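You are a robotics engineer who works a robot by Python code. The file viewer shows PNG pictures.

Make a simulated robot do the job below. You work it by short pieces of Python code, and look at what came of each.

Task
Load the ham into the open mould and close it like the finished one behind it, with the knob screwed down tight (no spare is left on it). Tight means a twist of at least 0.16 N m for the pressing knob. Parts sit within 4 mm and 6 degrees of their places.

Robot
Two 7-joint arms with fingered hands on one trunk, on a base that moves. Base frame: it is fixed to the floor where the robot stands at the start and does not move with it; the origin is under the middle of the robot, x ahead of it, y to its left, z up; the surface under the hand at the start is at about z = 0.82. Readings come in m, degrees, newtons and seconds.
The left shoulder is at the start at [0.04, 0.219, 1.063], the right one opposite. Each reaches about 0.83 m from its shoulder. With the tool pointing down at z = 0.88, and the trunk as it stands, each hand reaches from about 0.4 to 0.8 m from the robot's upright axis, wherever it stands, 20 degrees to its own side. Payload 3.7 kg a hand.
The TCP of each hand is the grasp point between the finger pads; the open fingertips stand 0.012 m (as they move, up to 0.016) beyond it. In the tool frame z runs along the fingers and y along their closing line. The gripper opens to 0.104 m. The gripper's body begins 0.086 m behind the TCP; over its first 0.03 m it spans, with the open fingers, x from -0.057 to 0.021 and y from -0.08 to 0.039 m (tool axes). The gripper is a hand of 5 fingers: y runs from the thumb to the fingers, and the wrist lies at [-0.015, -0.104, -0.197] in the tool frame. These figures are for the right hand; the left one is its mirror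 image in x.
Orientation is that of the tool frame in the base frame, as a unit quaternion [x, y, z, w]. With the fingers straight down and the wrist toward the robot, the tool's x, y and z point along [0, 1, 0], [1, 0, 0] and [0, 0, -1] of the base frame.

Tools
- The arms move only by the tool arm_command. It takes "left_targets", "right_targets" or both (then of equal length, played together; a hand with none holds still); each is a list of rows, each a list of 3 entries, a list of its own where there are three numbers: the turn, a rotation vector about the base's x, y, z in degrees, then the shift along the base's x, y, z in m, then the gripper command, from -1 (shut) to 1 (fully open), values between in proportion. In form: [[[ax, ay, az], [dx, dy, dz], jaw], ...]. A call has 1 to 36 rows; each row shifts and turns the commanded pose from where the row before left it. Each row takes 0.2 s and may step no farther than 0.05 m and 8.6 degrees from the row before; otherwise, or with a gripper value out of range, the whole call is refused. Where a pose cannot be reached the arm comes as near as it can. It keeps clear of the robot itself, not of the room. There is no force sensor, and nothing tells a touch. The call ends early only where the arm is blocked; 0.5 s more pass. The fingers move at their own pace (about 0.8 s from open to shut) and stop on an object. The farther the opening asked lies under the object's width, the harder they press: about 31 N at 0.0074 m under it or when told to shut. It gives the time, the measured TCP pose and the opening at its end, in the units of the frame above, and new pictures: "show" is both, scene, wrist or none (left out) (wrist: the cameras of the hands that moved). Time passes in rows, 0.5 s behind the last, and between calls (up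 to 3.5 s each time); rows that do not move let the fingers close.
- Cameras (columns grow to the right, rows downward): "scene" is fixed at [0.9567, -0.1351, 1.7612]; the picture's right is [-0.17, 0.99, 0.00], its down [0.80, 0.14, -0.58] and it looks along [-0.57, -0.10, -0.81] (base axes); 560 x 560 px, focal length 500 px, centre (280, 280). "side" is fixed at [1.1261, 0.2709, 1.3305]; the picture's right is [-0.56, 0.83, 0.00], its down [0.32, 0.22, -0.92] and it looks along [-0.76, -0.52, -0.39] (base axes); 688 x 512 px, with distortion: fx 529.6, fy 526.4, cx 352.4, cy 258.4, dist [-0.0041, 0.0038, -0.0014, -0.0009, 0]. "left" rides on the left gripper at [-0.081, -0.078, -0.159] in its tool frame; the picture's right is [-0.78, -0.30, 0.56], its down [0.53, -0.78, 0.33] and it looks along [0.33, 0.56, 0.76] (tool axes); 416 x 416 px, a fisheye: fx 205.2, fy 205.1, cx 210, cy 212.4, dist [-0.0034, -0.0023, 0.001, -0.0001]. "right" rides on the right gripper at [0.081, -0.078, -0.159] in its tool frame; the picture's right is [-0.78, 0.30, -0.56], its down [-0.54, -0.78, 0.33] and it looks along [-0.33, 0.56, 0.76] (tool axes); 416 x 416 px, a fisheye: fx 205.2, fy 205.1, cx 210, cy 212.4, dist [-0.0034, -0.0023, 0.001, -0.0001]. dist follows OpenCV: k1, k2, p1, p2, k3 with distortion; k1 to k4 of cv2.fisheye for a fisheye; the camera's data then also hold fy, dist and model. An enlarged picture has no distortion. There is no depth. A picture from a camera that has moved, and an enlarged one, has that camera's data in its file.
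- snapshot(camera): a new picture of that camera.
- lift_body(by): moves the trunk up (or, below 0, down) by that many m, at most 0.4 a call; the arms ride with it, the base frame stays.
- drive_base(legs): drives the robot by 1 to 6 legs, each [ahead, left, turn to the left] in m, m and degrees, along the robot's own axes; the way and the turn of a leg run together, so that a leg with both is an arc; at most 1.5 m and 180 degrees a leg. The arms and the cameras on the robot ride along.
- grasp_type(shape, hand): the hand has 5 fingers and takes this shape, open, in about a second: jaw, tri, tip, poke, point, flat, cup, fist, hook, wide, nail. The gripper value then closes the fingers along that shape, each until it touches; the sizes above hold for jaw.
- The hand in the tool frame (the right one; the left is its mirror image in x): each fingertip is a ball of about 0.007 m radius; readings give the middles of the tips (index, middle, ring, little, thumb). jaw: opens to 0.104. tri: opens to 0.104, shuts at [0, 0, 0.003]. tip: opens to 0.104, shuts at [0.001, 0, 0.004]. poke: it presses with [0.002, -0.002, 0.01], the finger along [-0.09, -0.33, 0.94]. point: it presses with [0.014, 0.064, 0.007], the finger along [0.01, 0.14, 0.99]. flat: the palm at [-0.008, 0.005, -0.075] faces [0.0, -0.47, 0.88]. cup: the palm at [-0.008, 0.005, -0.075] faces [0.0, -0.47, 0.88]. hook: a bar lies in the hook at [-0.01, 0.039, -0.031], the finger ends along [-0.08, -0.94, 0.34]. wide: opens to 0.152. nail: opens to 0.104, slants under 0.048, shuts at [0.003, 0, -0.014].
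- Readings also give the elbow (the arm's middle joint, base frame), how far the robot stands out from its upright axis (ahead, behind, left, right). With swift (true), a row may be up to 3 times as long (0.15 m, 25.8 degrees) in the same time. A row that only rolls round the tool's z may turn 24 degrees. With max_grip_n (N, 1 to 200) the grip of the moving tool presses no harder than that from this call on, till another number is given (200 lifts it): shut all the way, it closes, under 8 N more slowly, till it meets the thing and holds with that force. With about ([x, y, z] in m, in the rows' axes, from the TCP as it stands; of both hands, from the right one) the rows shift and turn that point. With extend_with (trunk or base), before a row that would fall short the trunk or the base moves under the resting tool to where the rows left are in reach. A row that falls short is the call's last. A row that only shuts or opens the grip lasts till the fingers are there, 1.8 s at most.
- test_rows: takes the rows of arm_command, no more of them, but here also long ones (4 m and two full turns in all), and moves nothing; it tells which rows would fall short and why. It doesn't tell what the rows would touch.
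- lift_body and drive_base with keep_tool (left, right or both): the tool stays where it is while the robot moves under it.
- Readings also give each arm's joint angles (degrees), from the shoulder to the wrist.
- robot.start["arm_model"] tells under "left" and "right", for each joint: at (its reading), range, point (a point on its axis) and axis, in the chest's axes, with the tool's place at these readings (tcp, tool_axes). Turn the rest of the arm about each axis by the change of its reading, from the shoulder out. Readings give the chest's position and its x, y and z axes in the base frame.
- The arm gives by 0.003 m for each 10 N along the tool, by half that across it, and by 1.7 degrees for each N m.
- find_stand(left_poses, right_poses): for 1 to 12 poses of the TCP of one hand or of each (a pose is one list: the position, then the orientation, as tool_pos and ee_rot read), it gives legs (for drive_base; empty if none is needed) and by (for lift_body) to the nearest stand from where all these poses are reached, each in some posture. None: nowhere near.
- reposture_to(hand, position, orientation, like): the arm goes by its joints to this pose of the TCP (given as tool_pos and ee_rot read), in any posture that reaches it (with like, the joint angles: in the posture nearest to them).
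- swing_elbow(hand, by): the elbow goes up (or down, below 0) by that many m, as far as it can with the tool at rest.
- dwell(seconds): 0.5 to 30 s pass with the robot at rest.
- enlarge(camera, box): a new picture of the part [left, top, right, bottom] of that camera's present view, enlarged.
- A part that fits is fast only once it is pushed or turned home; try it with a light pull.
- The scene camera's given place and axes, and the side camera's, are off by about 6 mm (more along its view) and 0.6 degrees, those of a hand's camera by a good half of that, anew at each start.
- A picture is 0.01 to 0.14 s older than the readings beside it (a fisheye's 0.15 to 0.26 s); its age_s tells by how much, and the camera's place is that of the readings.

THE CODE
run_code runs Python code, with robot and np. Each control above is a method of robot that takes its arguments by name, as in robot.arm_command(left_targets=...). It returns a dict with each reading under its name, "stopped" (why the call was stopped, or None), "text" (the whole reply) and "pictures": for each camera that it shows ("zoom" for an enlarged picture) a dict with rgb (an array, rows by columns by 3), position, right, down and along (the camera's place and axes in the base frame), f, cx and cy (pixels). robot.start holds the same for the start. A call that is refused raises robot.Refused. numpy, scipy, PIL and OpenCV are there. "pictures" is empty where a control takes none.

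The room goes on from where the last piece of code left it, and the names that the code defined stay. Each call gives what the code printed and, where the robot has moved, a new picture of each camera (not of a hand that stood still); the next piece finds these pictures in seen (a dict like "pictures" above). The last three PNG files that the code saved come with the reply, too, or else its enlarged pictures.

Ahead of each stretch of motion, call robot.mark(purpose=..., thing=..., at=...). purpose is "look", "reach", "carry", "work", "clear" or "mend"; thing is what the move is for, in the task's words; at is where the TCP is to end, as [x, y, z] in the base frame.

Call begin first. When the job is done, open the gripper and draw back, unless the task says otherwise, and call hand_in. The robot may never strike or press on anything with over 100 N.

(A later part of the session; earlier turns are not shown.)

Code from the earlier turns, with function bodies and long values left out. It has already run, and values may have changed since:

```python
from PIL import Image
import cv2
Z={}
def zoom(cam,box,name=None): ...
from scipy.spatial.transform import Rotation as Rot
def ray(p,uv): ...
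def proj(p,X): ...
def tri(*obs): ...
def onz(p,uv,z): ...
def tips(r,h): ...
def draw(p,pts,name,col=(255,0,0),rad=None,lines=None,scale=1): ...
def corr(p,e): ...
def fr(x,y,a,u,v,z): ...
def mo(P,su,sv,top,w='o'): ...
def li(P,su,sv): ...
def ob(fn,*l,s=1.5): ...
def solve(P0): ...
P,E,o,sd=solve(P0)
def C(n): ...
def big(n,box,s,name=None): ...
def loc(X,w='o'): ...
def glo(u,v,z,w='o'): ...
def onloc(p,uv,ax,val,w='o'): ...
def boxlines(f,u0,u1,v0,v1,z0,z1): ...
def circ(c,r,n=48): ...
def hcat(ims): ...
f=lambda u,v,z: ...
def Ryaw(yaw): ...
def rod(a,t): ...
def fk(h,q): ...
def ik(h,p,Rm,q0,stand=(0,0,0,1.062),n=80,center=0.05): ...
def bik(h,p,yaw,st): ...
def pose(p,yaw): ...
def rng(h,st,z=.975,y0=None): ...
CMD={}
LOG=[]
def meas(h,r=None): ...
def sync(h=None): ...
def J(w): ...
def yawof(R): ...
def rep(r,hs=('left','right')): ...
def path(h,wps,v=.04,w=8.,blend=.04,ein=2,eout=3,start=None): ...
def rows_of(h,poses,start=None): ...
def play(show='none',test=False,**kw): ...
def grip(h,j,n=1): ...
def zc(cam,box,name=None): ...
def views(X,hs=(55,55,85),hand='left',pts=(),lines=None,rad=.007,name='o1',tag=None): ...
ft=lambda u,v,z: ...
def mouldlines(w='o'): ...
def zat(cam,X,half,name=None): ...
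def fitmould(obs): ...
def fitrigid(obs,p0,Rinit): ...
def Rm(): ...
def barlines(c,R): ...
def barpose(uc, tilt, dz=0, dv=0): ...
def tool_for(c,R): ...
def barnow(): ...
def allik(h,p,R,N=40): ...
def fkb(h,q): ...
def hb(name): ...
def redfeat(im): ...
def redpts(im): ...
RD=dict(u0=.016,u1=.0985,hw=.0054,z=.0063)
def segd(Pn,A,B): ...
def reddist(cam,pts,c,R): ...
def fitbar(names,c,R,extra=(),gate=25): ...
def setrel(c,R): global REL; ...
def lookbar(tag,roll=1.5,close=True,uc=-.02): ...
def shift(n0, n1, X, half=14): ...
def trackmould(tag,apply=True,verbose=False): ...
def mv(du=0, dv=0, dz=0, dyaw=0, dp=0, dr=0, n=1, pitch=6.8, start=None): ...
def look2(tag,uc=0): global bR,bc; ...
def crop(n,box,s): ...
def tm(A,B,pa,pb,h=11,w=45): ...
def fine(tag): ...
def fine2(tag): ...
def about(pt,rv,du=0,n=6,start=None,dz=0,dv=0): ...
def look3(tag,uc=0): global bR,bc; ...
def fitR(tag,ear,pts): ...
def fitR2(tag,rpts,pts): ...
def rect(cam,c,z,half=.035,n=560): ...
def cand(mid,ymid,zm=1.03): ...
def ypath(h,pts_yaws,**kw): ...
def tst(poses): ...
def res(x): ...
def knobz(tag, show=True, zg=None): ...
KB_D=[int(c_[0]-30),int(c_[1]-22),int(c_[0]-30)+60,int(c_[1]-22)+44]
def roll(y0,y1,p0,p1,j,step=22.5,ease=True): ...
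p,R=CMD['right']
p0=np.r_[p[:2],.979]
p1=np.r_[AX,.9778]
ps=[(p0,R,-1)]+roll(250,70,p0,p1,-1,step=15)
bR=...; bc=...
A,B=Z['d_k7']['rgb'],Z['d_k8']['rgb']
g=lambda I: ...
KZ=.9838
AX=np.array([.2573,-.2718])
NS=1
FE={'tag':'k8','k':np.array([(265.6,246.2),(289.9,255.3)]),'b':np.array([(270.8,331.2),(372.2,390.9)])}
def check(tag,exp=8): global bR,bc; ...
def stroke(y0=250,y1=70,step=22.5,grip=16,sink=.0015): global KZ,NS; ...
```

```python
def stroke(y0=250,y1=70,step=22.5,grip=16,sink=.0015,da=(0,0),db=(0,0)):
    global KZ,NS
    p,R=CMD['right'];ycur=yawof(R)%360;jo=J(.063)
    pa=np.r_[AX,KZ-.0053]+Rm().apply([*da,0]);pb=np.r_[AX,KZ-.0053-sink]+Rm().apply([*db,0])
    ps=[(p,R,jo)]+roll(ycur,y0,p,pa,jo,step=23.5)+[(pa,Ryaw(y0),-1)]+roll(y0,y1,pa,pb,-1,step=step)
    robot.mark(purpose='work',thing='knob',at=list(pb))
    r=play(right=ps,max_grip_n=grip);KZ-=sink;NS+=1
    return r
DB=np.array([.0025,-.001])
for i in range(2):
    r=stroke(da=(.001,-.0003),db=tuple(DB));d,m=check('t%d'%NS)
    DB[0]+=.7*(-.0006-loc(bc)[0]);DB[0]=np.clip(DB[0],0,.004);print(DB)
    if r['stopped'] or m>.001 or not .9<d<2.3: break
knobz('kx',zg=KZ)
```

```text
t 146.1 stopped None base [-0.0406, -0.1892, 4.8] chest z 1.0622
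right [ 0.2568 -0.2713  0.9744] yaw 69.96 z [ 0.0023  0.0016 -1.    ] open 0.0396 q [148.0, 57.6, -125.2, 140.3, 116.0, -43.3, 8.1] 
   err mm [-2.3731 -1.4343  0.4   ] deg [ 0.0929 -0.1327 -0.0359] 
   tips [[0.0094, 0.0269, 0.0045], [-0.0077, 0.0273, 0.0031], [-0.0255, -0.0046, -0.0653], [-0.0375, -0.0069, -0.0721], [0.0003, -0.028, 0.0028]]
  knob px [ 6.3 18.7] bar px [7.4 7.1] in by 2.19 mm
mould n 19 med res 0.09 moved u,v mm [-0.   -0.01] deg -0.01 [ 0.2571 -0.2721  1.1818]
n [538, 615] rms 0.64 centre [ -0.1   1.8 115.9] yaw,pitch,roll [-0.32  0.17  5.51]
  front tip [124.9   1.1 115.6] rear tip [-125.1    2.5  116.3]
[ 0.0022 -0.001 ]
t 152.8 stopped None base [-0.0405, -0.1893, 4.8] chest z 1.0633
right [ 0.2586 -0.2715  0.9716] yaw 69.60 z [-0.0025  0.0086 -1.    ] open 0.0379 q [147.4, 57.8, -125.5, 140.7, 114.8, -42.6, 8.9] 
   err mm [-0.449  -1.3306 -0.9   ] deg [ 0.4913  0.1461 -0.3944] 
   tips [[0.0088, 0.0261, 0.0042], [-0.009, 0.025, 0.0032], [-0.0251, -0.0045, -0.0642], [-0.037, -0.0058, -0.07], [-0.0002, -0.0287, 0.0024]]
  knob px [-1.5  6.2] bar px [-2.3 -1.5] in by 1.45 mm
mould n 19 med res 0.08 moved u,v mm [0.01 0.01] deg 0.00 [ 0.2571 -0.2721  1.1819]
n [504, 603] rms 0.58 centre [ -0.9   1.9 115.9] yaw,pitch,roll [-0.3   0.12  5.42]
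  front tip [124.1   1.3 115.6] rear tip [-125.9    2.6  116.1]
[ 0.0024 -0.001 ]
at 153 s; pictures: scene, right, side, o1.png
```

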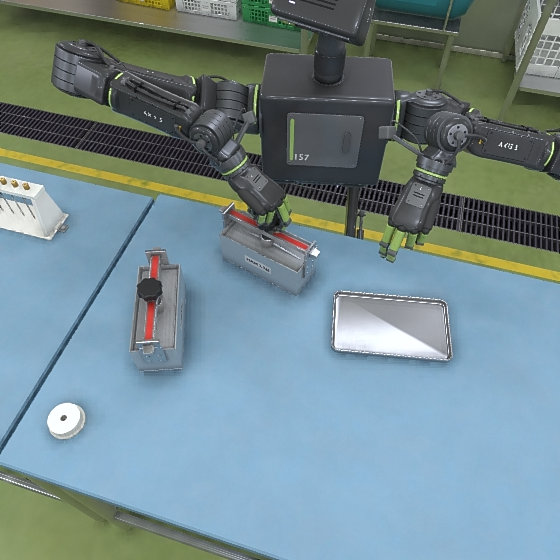

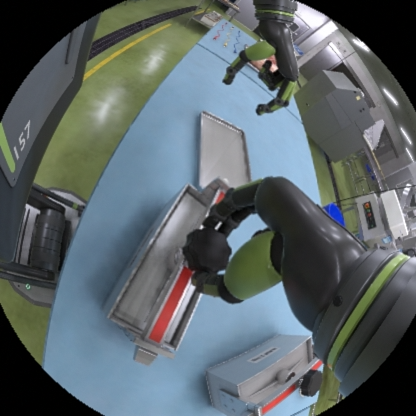

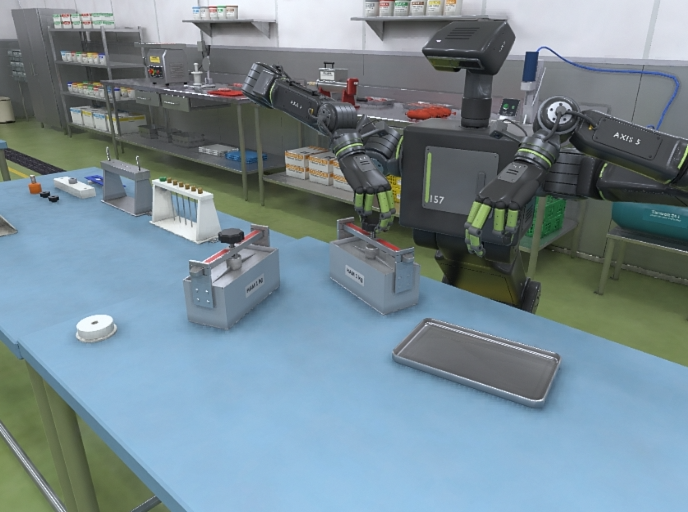

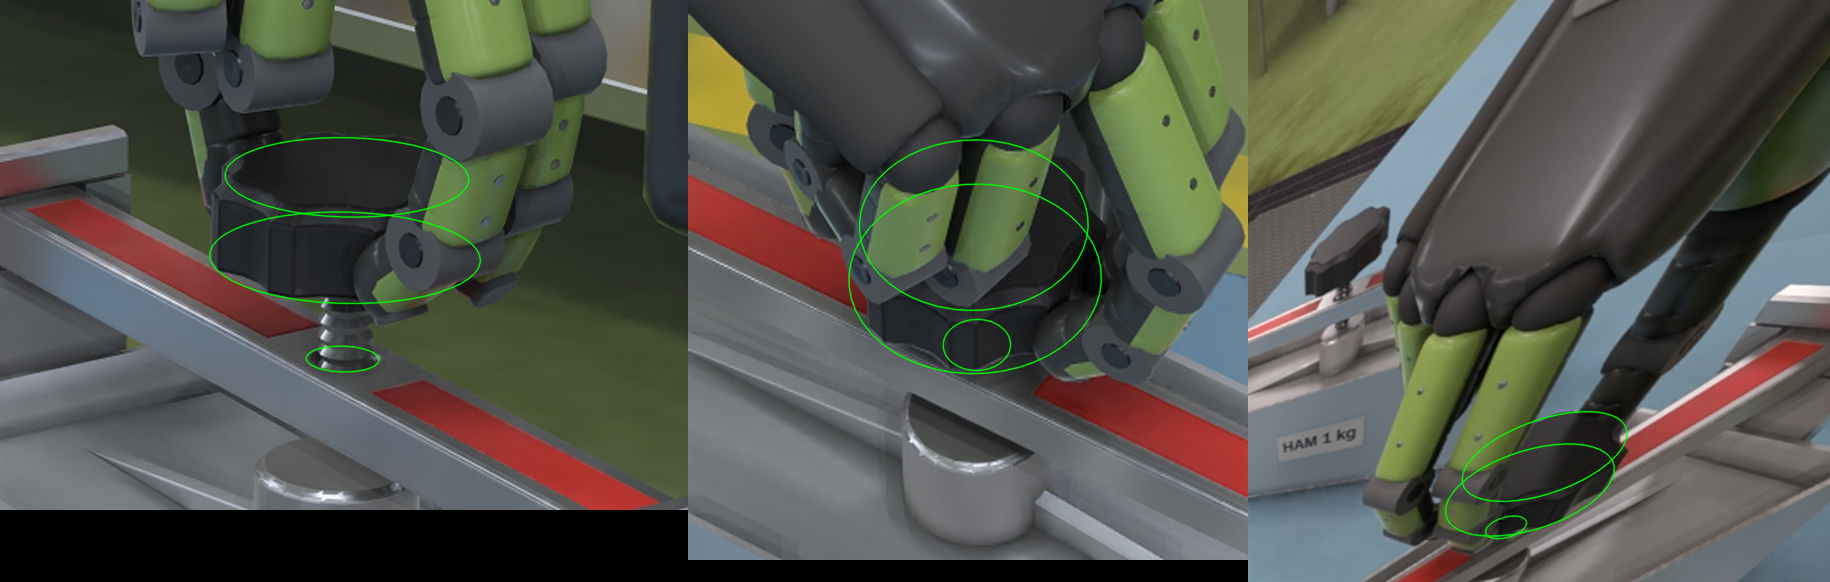

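```python
KZ=.9783;DB[1]=-.0018
for i in range(3):
    r=stroke(da=(.001,-.0005),db=tuple(DB));d,m=check('t%d'%NS)
    DB[0]+=.5*(-.0006-loc(bc)[0]);DB[0]=np.clip(DB[0],0,.004);print(DB)
    if r['stopped'] or m>.001 or not 1.1<d<2.3: break
knobz('kx',zg=KZ)
```

```text
t 160.1 stopped None base [-0.0405, -0.1893, 4.8] chest z 1.0638
right [ 0.2606 -0.2697  0.9723] yaw 70.19 z [-0.0036  0.0027 -1.    ] open 0.0379 q [147.2, 57.2, -125.7, 140.4, 114.9, -42.4, 8.2] 
   err mm [0.7223 0.557  0.8   ] deg [0.1527 0.2058 0.1898] 
   tips [[0.0088, 0.0261, 0.0042], [-0.009, 0.025, 0.0032], [-0.0251, -0.0045, -0.0642], [-0.0367, -0.0064, -0.0712], [0.0008, -0.0288, 0.003]]
  knob px [-0.3  9. ] bar px [-1.2  1.9] in by 1.34 mm
mould n 19 med res 0.09 moved u,v mm [ 0. -0.] deg -0.00 [ 0.2571 -0.2721  1.1818]
n [490, 599] rms 0.67 centre [ -0.3   1.3 115.8] yaw,pitch,roll [-0.62  0.14  5.32]
  front tip [124.7  -0.  115.5] rear tip [-125.3    2.7  116.1]
[ 0.0023 -0.0018]
t 167.1 stopped None base [-0.0405, -0.1893, 4.8] chest z 1.0627
right [ 0.2605 -0.2704  0.9702] yaw 70.08 z [-0.0016  0.0023 -1.    ] open 0.0375 q [146.9, 57.4, -125.3, 140.6, 114.4, -42.4, 8.7] 
   err mm [0.6811 0.0005 0.2   ] deg [0.1327 0.0929 0.077 ] 
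   tips [[0.0088, 0.0253, 0.0044], [-0.009, 0.025, 0.0032], [-0.0251, -0.0045, -0.0642], [-0.0372, -0.0055, -0.0696], [-0.0008, -0.0293, 0.0024]]
  knob px [-1.6  9.1] bar px [-2.7  0.4] in by 1.63 mm
mould n 21 med res 0.10 moved u,v mm [ 0.   -0.01] deg 0.00 [ 0.2571 -0.2721  1.1818]
n [427, 579] rms 0.65 centre [ -0.2   0.8 115.9] yaw,pitch,roll [-0.4   0.12  5.49]
  front tip [124.8  -0.1 115.6] rear tip [-125.2    1.7  116.2]
[ 0.0021 -0.0018]
t 173.7 stopped None base [-0.0405, -0.1893, 4.8] chest z 1.0644
right [ 0.2606 -0.2701  0.9677] yaw 70.19 z [-0.0009  0.0063 -1.    ] open 0.0379 q [147.4, 57.1, -126.6, 140.8, 114.4, -41.5, 8.3] 
   err mm [ 0.8488  0.4655 -0.8   ] deg [0.3585 0.0532 0.1898] 
   tips [[0.0088, 0.0253, 0.0044], [-0.009, 0.025, 0.0032], [-0.0248, -0.0042, -0.0657], [-0.0382, -0.0044, -0.0707], [-0.0023, -0.0289, 0.0026]]
  knob px [-3.4 13.7] bar px [ 2.6 -0.1] in by 2.58 mm
mould n 19 med res 0.08 moved u,v mm [-0.    0.01] deg -0.00 [ 0.2571 -0.2721  1.1818]
n [420, 549] rms 0.64 centre [ -0.1   1.2 116. ] yaw,pitch,roll [-0.68  0.11  5.53]
  front tip [124.9  -0.2 115.7] rear tip [-125.1    2.7  116.2]
[ 0.0018 -0.0018]
at 174 s; pictures: scene, right, side, o1.png
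```

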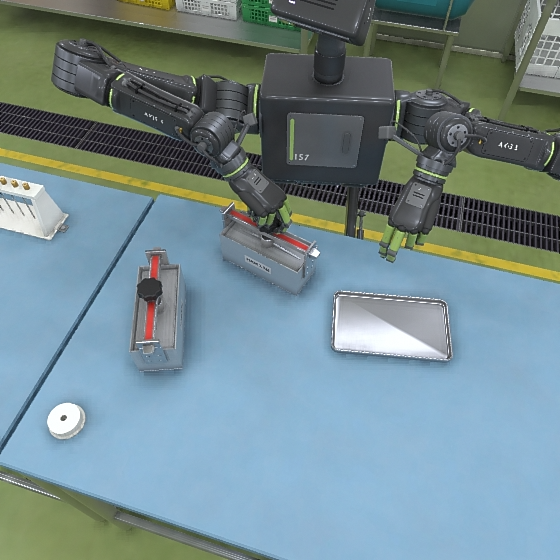

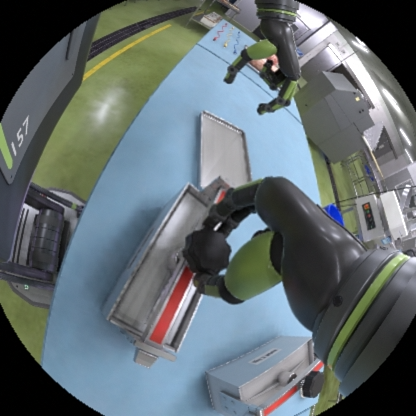

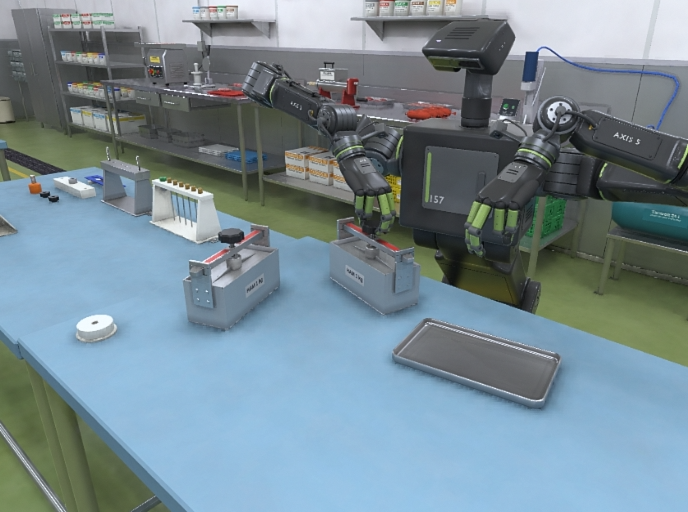

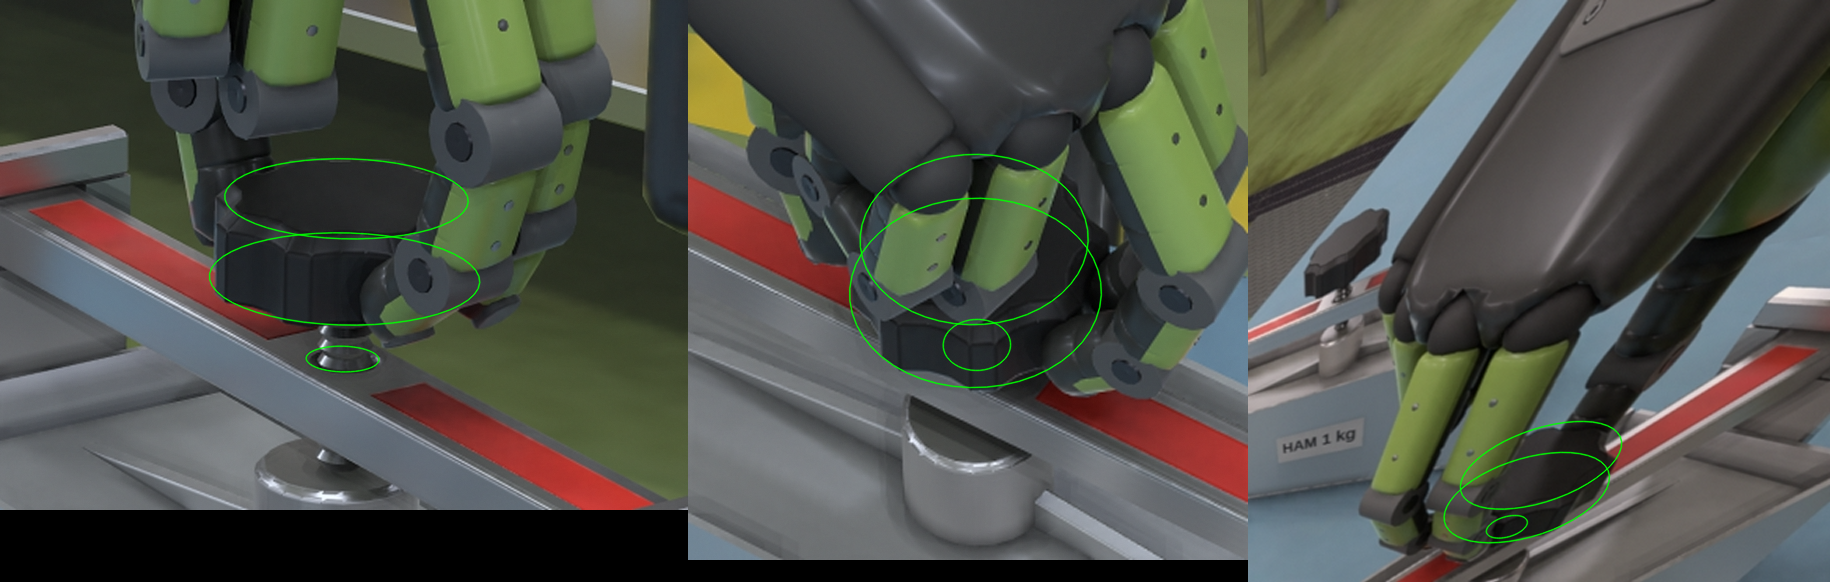

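```python
import inspect
a=zat('side',glo(0,0,.125),44,'d_pre');b=zat('scene',glo(0,0,.125),57,'s_pre');c=zat('left',glo(0,0,.125),35,'l_pre')
Image.fromarray(hcat([x['rgb'] for x in (a,b,c)])).save('o1.png')
```

```text
at 174 s; pictures: o1.png
```

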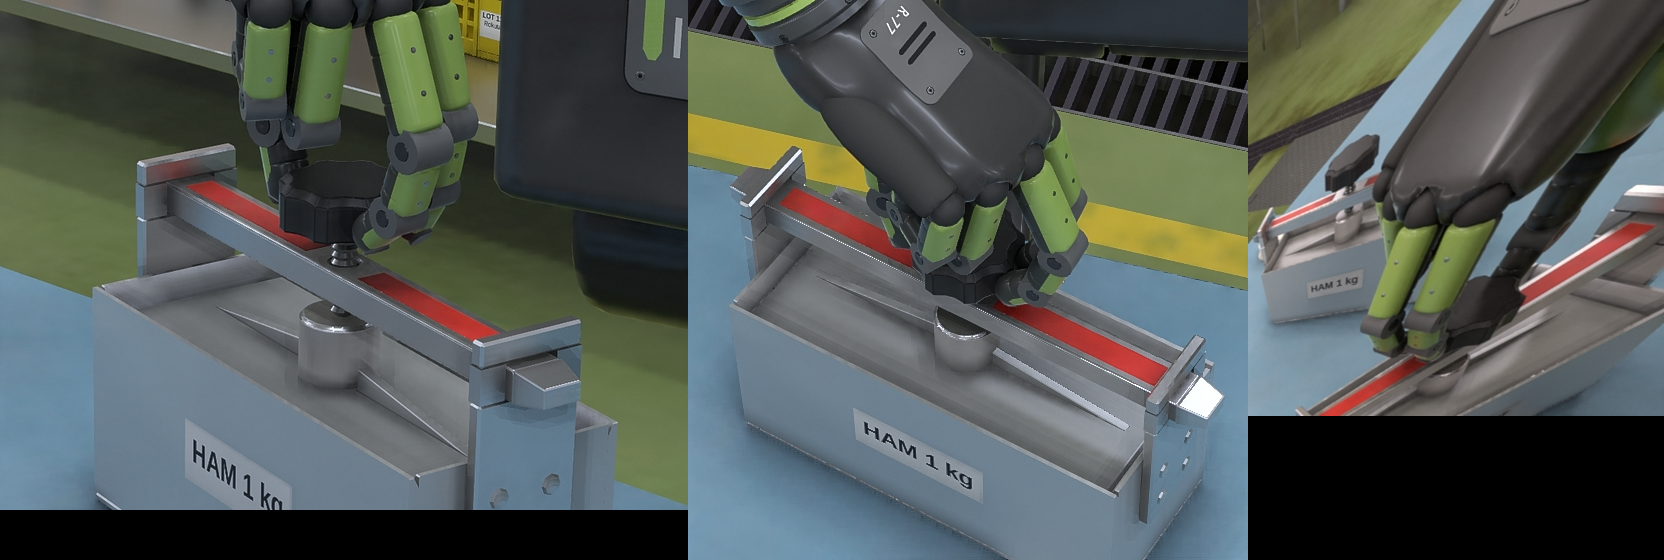

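```python
for r in LOG[-9:]:
    p,R=meas('right',r);print(r['time'],p,'yaw %.2f'%yawof(R),'open',r['right_opening'],np.round(np.array(r['right_fingertips'])[[0,1,4]]*1000,1).tolist())
print([k for k in LOG[-1].keys()])
print(LOG[-1]['text'])
a=zat('side',glo(0,0,.108),14,'d_tip0');b=zat('side',glo(.105,0,.118),16,'d_slot0');
Image.fromarray(hcat([x['rgb'] for x in (a,b)])).save('o1.png')
```

```text
122.2 [ 0.2568 -0.2713  0.9817] yaw -110.39 open 0.0396 [[8.4, 25.5, 4.3], [-9.2, 25.5, 2.7], [-0.4, -29.1, 3.3]]
125.4 [ 0.2583 -0.2709  0.9804] yaw 69.96 open 0.0386 [[8.4, 25.5, 4.3], [-9.2, 25.9, 3.4], [-0.4, -29.1, 3.3]]
132.2 [ 0.2573 -0.2722  0.9778] yaw 69.61 open 0.0382 [[9.0, 27.5, 3.9], [-9.2, 25.7, 3.9], [-0.1, -28.5, 3.4]]
139.1 [ 0.2582 -0.2733  0.9766] yaw 69.60 open 0.0372 [[9.3, 26.5, 3.9], [-8.7, 25.0, 3.8], [0.3, -28.4, 3.2]]
146.1 [ 0.2568 -0.2713  0.9744] yaw 69.96 open 0.0396 [[9.4, 26.9, 4.5], [-7.7, 27.3, 3.1], [0.3, -28.0, 2.8]]
152.8 [ 0.2586 -0.2715  0.9716] yaw 69.60 open 0.0379 [[8.8, 26.1, 4.2], [-9.0, 25.0, 3.2], [-0.2, -28.7, 2.4]]
160.1 [ 0.2606 -0.2697  0.9723] yaw 70.19 open 0.0379 [[8.8, 26.1, 4.2], [-9.0, 25.0, 3.2], [0.8, -28.8, 3.0]]
167.1 [ 0.2605 -0.2704  0.9702] yaw 70.08 open 0.0375 [[8.8, 25.3, 4.4], [-9.0, 25.0, 3.2], [-0.8, -29.3, 2.4]]
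173.7 [ 0.2606 -0.2701  0.9677] yaw 70.19 open 0.0379 [[8.8, 25.3, 4.4], [-9.0, 25.0, 3.2], [-2.3, -28.9, 2.6]]
['stopped', 'text', 'time', 'left_tool_pos', 'left_ee_rot', 'left_opening', 'left_shape', 'left_fingertips', 'left_joint angles', 'left_elbow', 'right_tool_pos', 'right_ee_rot', 'right_opening', 'right_shape', 'right_fingertips', 'right_joint angles', 'right_elbow', "right joints allow a turn about the tool's z of", 'trunk travel left (down, up)', 'robot x, y, heading', 'stands out', 'chest position', 'chest axes', 'pictures']
time: 173.7
left_tool_pos: [0.3008, -0.009, 1.0028]
left_ee_rot: [0.819, 0.573, 0.002, 0.0]
left_opening: 0.0581
left_shape: tri
left_fingertips: [[-0.0099, 0.0366, 0.0045], [0.0093, 0.0365, 0.0045], [0.0249, -0.0071, -0.055], [0.0359, -0.0079, -0.0611], [0.0, -0.038, 0.0031]]
left_joint angles: [103.6, 59.5, -70.4, 136.8, 87.7, -84.3, 54.6]
left_elbow: [0.1283, 0.3123, 1.1152]
right_tool_pos: [0.2606, -0.2701, 0.9677]
right_ee_rot: [0.172, 0.985, 0.003, -0.001]
right_opening: 0.0379
right_shape: tri
right_fingertips: [[0.0088, 0.0253, 0.0044], [-0.009, 0.025, 0.0032], [-0.0248, -0.0042, -0.0657], [-0.0382, -0.0044, -0.0707], [-0.0023, -0.0289, 0.0026]]
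right_joint angles: [147.4, 57.1, -126.6, 140.8, 114.4, -41.5, 8.3]
right_elbow: [0.1513, -0.6515, 1.215]
right joints allow a turn about the tool's z of: [10.0, -210.0]
trunk travel left (down, up): [-0.301, 0.17]
robot x, y, heading: [-0.0405, -0.1893, 4.8]
stands out: [0.424, 0.398, 0.551, 0.549]
chest position: [-0.0389, -0.189, 1.0644]
chest axes: [[0.9963, 0.0859, -0.0007], [-0.0859, 0.9963, 0.0], [0.0007, 0.0, 1.0]]
at 174 s; pictures: o1.png
```

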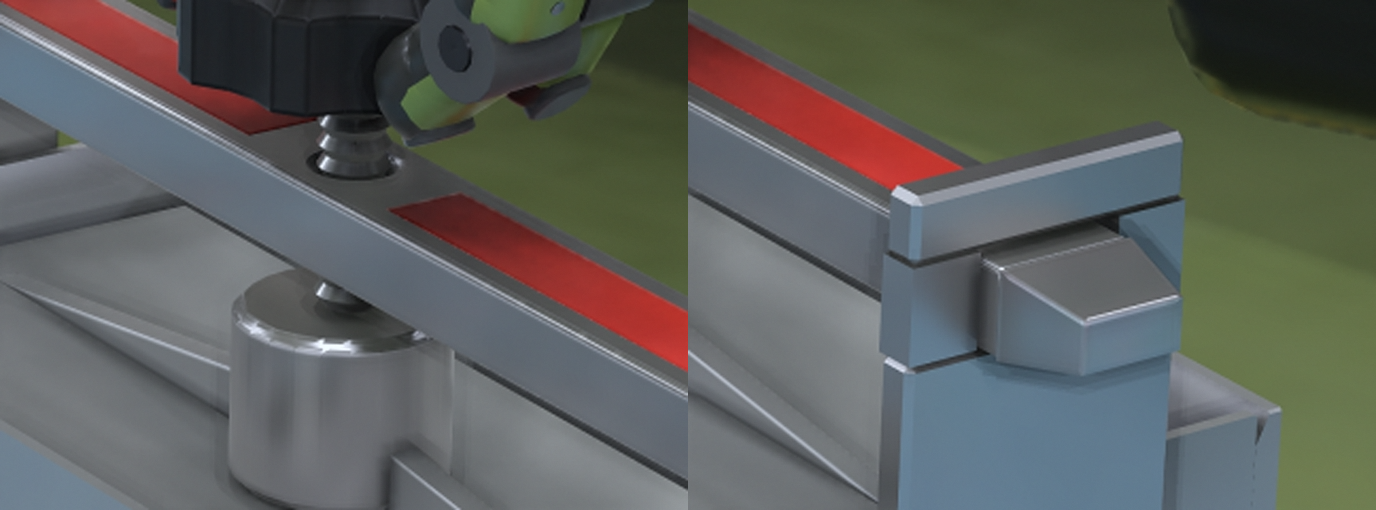

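```python
r=stroke(y0=250,y1=150,step=20,grip=16,sink=.0003,da=(.001,-.0005),db=(.0014,-.0012))
def tight(tag):
    global bc,bR
    zat('side',glo(0,0,.115),44,'d_'+tag+'w');zat('scene',glo(0,0,.115),57,'s_'+tag+'w')
    trackmould(tag+'w');bc,bR=fitbar(['d_'+tag+'w','s_'+tag+'w'],bc,bR)
    a=zat('side',glo(0,0,.108),14,'d_tip'+tag);b=zat('side',glo(.105,0,.118),16,'d_slot'+tag)
    Image.fromarray(hcat([x['rgb'] for x in (a,b)])).save('o1.png')
    Image.fromarray(hcat([Z['d_'+tag+'w']['rgb'],Z['s_'+tag+'w']['rgb']])).save('o2.png')
tight('u1')
```

```text
t 179.8 stopped None base [-0.0405, -0.1893, 4.8] chest z 1.0637
right [ 0.2593 -0.2708  0.9683] yaw 149.90 z [-0.0052 -0.003  -1.    ] open 0.0169 q [122.8, 41.7, -109.9, 114.2, 150.4, -77.7, -84.5] 
   err mm [0.3587 0.1597 0.1   ] deg [-0.172   0.2979 -0.0978] 
   tips [[0.0074, 0.0099, 0.0013], [-0.0089, 0.0082, 0.0004], [-0.0253, -0.0051, -0.0647], [-0.0365, -0.0061, -0.0716], [0.0019, -0.0017, -0.0019]]
mould n 21 med res 0.12 moved u,v mm [ 0.03 -0.1 ] deg -0.04 [ 0.2572 -0.2721  1.1812]
n [148, 141] rms 1.30 centre [  0.3   2.4 110.7] yaw,pitch,roll [2.4  4.52 6.47]
  front tip [124.8   7.6 100.8] rear tip [-124.2   -2.8  120.5]
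at 180 s; pictures: scene, right, side, o1.png, o2.png
```

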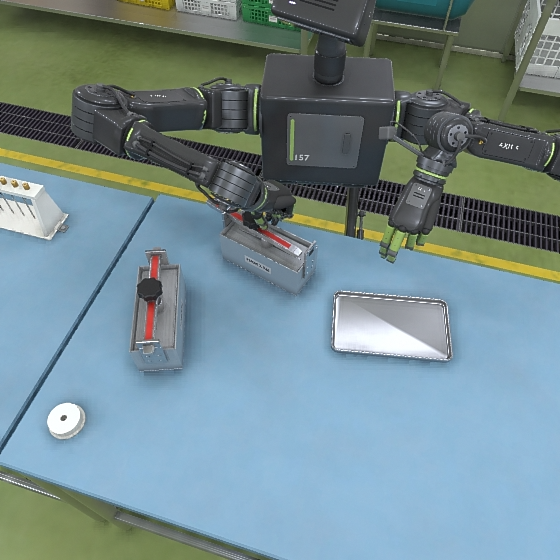

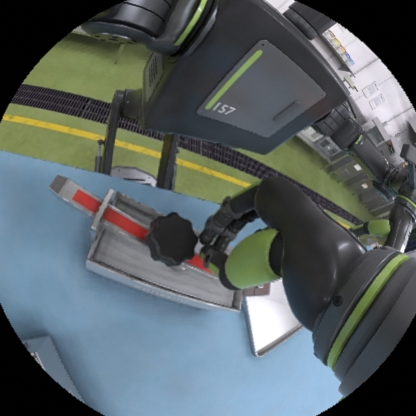

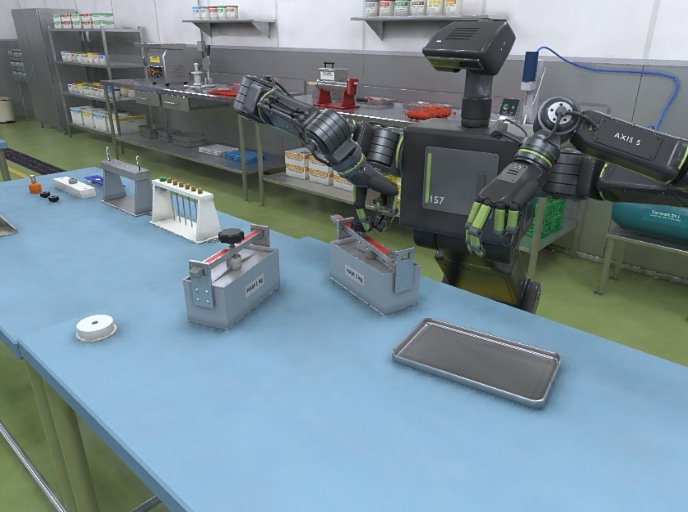

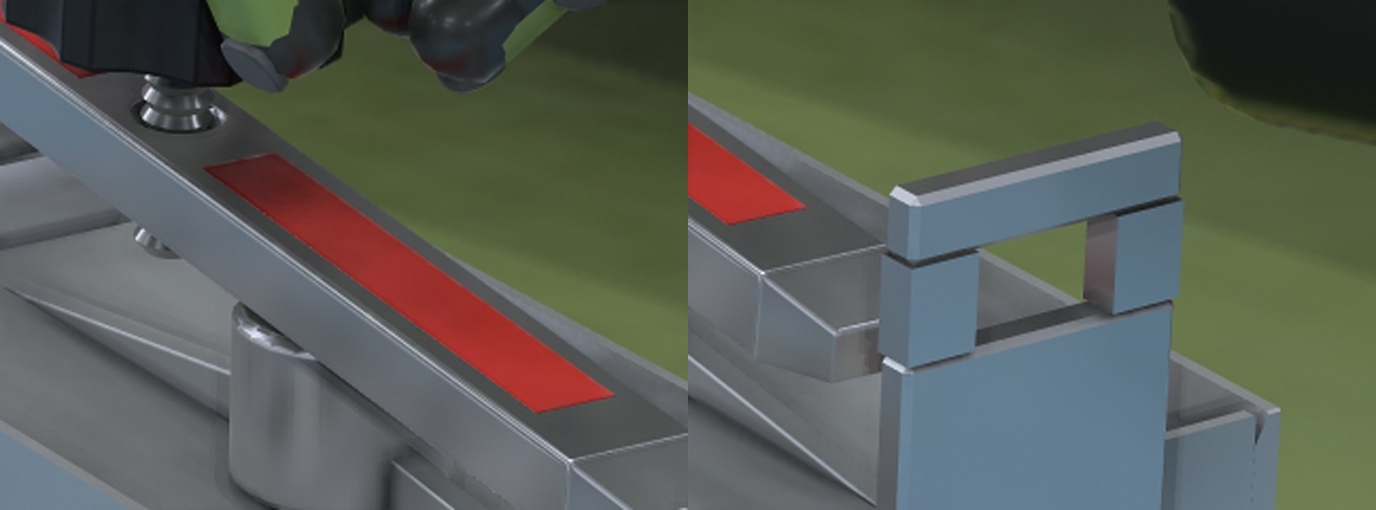

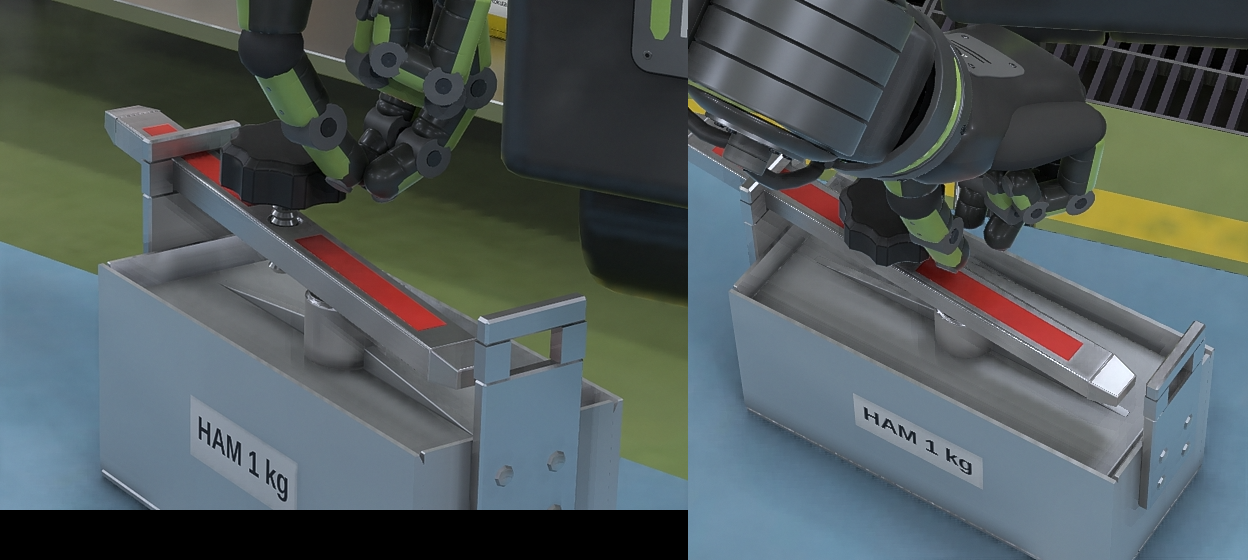

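```python
a=zat('side',glo(-.03,0,.125),46,'d_v1');b=zat('scene',glo(-.03,0,.125),60,'s_v1');c=zat('left',glo(-.03,0,.125),35,'l_v1');d=zat('right',glo(-.035,0,.125),100,'r_v1')
Image.fromarray(hcat([x['rgb'] for x in (a,b)])).save('o1.png')
Image.fromarray(hcat([cv2.resize(x['rgb'],None,fx=1.8,fy=1.8,interpolation=cv2.INTER_CUBIC) for x in (c,d)])).save('o2.png')
```

```text
at 180 s; pictures: o1.png, o2.png
```

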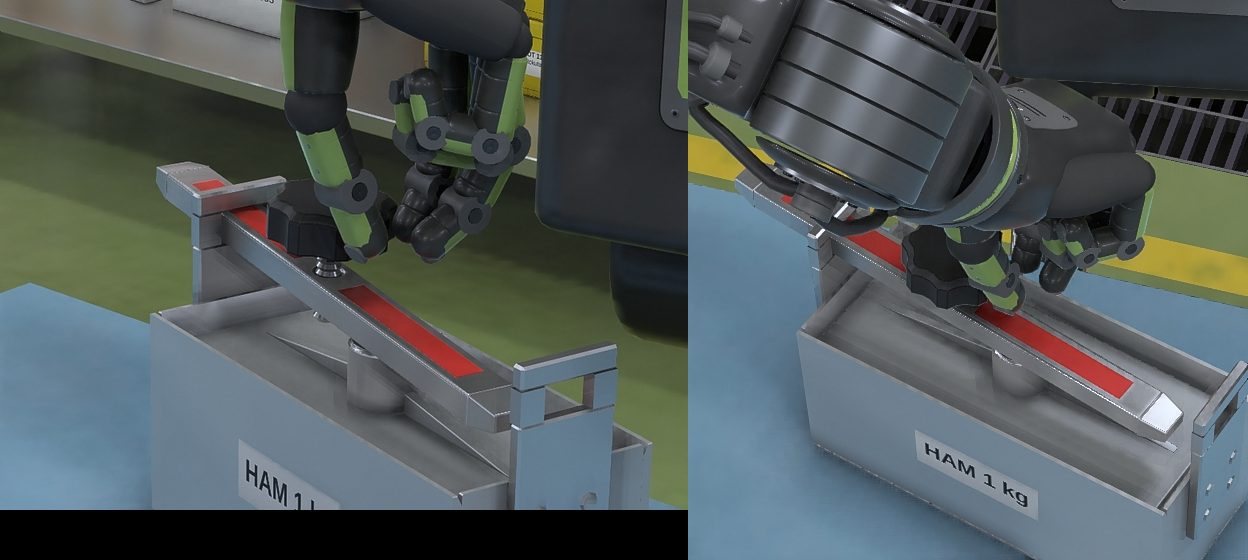

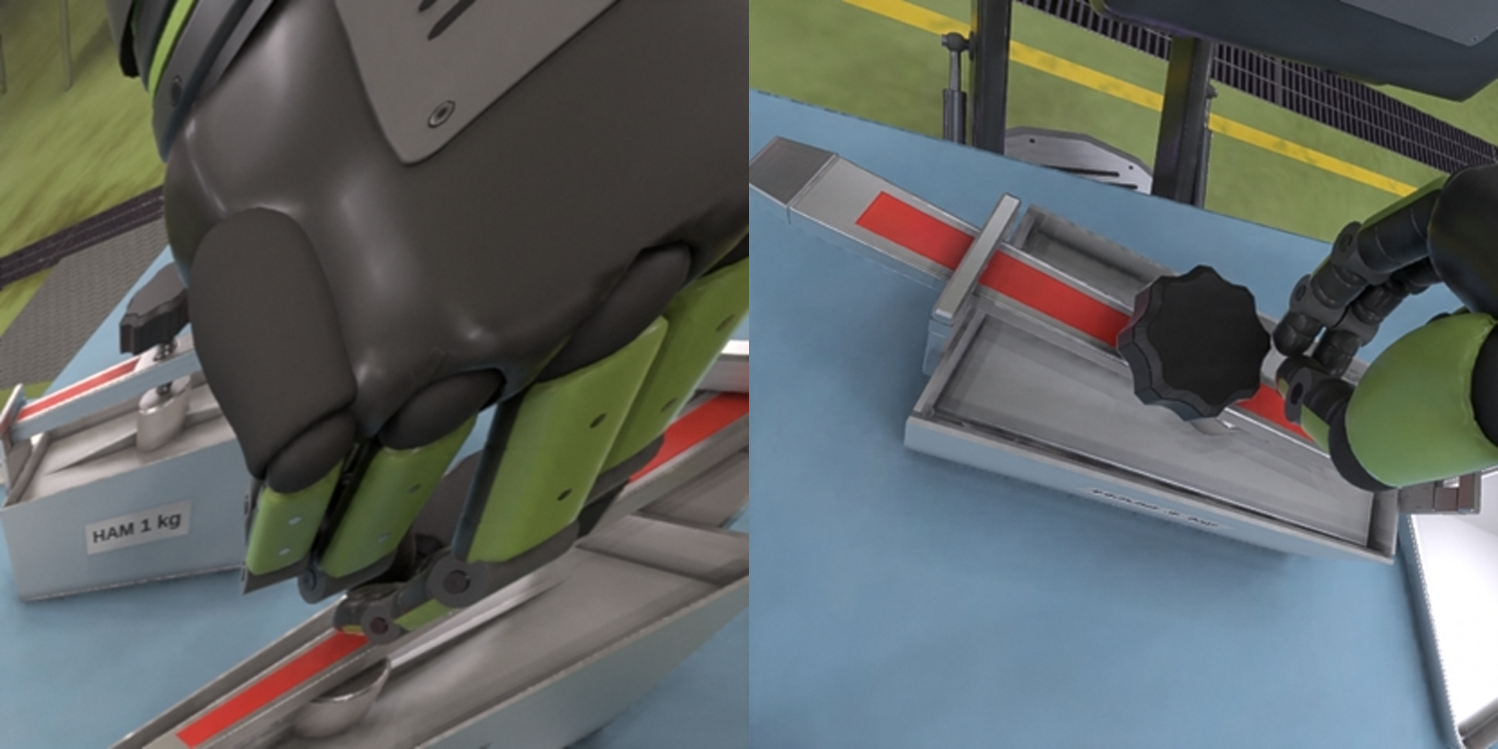

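```python
print(RD)
c0=glo(-.036,0,.1115);R0_=Rm()*Rot.from_euler('ZYX',[0,4.5,0],degrees=True)
bc,bR=fitbar(['d_v1','s_v1'],c0,R0_,gate=40)
bc2,bR2=fitbar(['d_v1','s_v1','r_v1'],bc,bR,gate=12)
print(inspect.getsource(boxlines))
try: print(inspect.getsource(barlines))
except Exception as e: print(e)
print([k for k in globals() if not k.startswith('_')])
```

```text
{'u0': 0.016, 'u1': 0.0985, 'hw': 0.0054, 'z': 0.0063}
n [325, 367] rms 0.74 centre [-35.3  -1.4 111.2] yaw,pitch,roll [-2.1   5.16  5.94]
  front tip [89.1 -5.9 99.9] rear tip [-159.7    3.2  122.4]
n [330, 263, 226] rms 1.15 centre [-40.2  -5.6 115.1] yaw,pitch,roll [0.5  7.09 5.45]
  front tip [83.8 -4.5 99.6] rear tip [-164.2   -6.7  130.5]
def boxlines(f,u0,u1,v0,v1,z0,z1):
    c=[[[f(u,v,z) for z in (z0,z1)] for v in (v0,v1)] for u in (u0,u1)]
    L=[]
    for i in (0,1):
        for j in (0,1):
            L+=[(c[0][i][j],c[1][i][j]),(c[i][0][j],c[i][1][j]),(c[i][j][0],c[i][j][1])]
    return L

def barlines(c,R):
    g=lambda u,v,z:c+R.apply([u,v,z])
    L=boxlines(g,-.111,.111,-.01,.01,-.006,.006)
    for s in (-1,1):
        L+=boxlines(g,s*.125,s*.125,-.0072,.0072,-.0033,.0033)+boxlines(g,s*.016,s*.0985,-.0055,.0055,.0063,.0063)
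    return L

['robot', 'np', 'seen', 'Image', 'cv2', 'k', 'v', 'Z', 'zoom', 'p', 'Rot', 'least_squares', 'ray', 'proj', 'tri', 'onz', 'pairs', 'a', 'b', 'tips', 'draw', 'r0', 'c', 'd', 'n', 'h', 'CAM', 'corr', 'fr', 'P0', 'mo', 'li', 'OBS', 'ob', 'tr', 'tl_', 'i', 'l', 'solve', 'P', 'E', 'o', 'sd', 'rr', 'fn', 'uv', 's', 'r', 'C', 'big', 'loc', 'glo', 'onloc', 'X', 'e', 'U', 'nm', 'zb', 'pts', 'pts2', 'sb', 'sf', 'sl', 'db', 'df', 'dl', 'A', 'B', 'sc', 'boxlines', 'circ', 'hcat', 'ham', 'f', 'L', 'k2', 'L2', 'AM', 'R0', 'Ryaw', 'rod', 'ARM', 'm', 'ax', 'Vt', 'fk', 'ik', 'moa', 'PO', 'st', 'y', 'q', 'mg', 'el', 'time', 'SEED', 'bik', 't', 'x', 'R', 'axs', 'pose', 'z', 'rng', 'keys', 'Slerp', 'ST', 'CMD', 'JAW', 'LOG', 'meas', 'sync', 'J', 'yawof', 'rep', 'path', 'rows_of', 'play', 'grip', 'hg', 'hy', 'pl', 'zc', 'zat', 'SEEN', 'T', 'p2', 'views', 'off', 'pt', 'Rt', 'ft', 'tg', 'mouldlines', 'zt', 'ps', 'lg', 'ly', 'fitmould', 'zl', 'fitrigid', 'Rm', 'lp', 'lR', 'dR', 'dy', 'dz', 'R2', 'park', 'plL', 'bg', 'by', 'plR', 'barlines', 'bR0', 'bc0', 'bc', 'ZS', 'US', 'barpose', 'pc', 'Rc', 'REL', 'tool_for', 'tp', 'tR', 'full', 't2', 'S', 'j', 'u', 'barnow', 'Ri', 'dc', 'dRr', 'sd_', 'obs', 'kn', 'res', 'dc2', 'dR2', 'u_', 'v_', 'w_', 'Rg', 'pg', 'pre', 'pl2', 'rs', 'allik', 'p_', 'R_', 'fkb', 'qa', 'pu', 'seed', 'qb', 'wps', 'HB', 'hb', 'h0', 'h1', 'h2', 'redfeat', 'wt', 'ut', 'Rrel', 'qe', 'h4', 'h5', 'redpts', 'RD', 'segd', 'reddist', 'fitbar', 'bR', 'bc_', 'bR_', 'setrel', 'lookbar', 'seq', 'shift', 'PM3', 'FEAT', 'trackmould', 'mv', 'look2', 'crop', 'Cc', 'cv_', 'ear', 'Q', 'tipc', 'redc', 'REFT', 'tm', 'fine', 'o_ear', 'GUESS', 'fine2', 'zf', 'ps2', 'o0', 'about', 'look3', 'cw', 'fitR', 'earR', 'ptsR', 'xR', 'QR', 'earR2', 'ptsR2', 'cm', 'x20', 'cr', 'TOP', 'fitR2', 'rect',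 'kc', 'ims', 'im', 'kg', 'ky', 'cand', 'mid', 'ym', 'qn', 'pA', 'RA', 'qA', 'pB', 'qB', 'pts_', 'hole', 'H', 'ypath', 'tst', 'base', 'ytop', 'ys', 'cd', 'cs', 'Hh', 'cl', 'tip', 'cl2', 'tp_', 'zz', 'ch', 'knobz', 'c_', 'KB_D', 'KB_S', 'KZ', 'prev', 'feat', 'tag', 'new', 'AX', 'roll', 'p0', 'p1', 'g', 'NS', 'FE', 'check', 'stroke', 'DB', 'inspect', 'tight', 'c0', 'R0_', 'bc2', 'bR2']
at 180 s; pictures: none, as the robot has not moved
```

```python
def knoblines(c,R,top=.037):
    L=[]
    for z,r_ in ((top,.0215),(top-.015,.024)):
        L+=[(c+R.apply(a),c+R.apply(b)) for a,b in circ([0,0,z],r_)]
    return L
for nm_,(c_,R_) in (('o1',(bc,bR)),('o2',(bc2,bR2))):
    L=barlines(c_,R_)+knoblines(c_,R_)
    Image.fromarray(hcat([draw(C(n),[],None,(0,255,0),lines=L,scale=s) for n,s in (('d_v1',1),('s_v1',1),('r_v1',1.4))])).save(nm_+'.png')
Image.fromarray(hcat([draw(C(n),[],None,(0,255,0),lines=mouldlines('o'),scale=s) for n,s in (('d_v1',1),('s_v1',1),('r_v1',1.4))])).save('o3.png')
```

```text
at 180 s; pictures: o1.png, o2.png, o3.png
```

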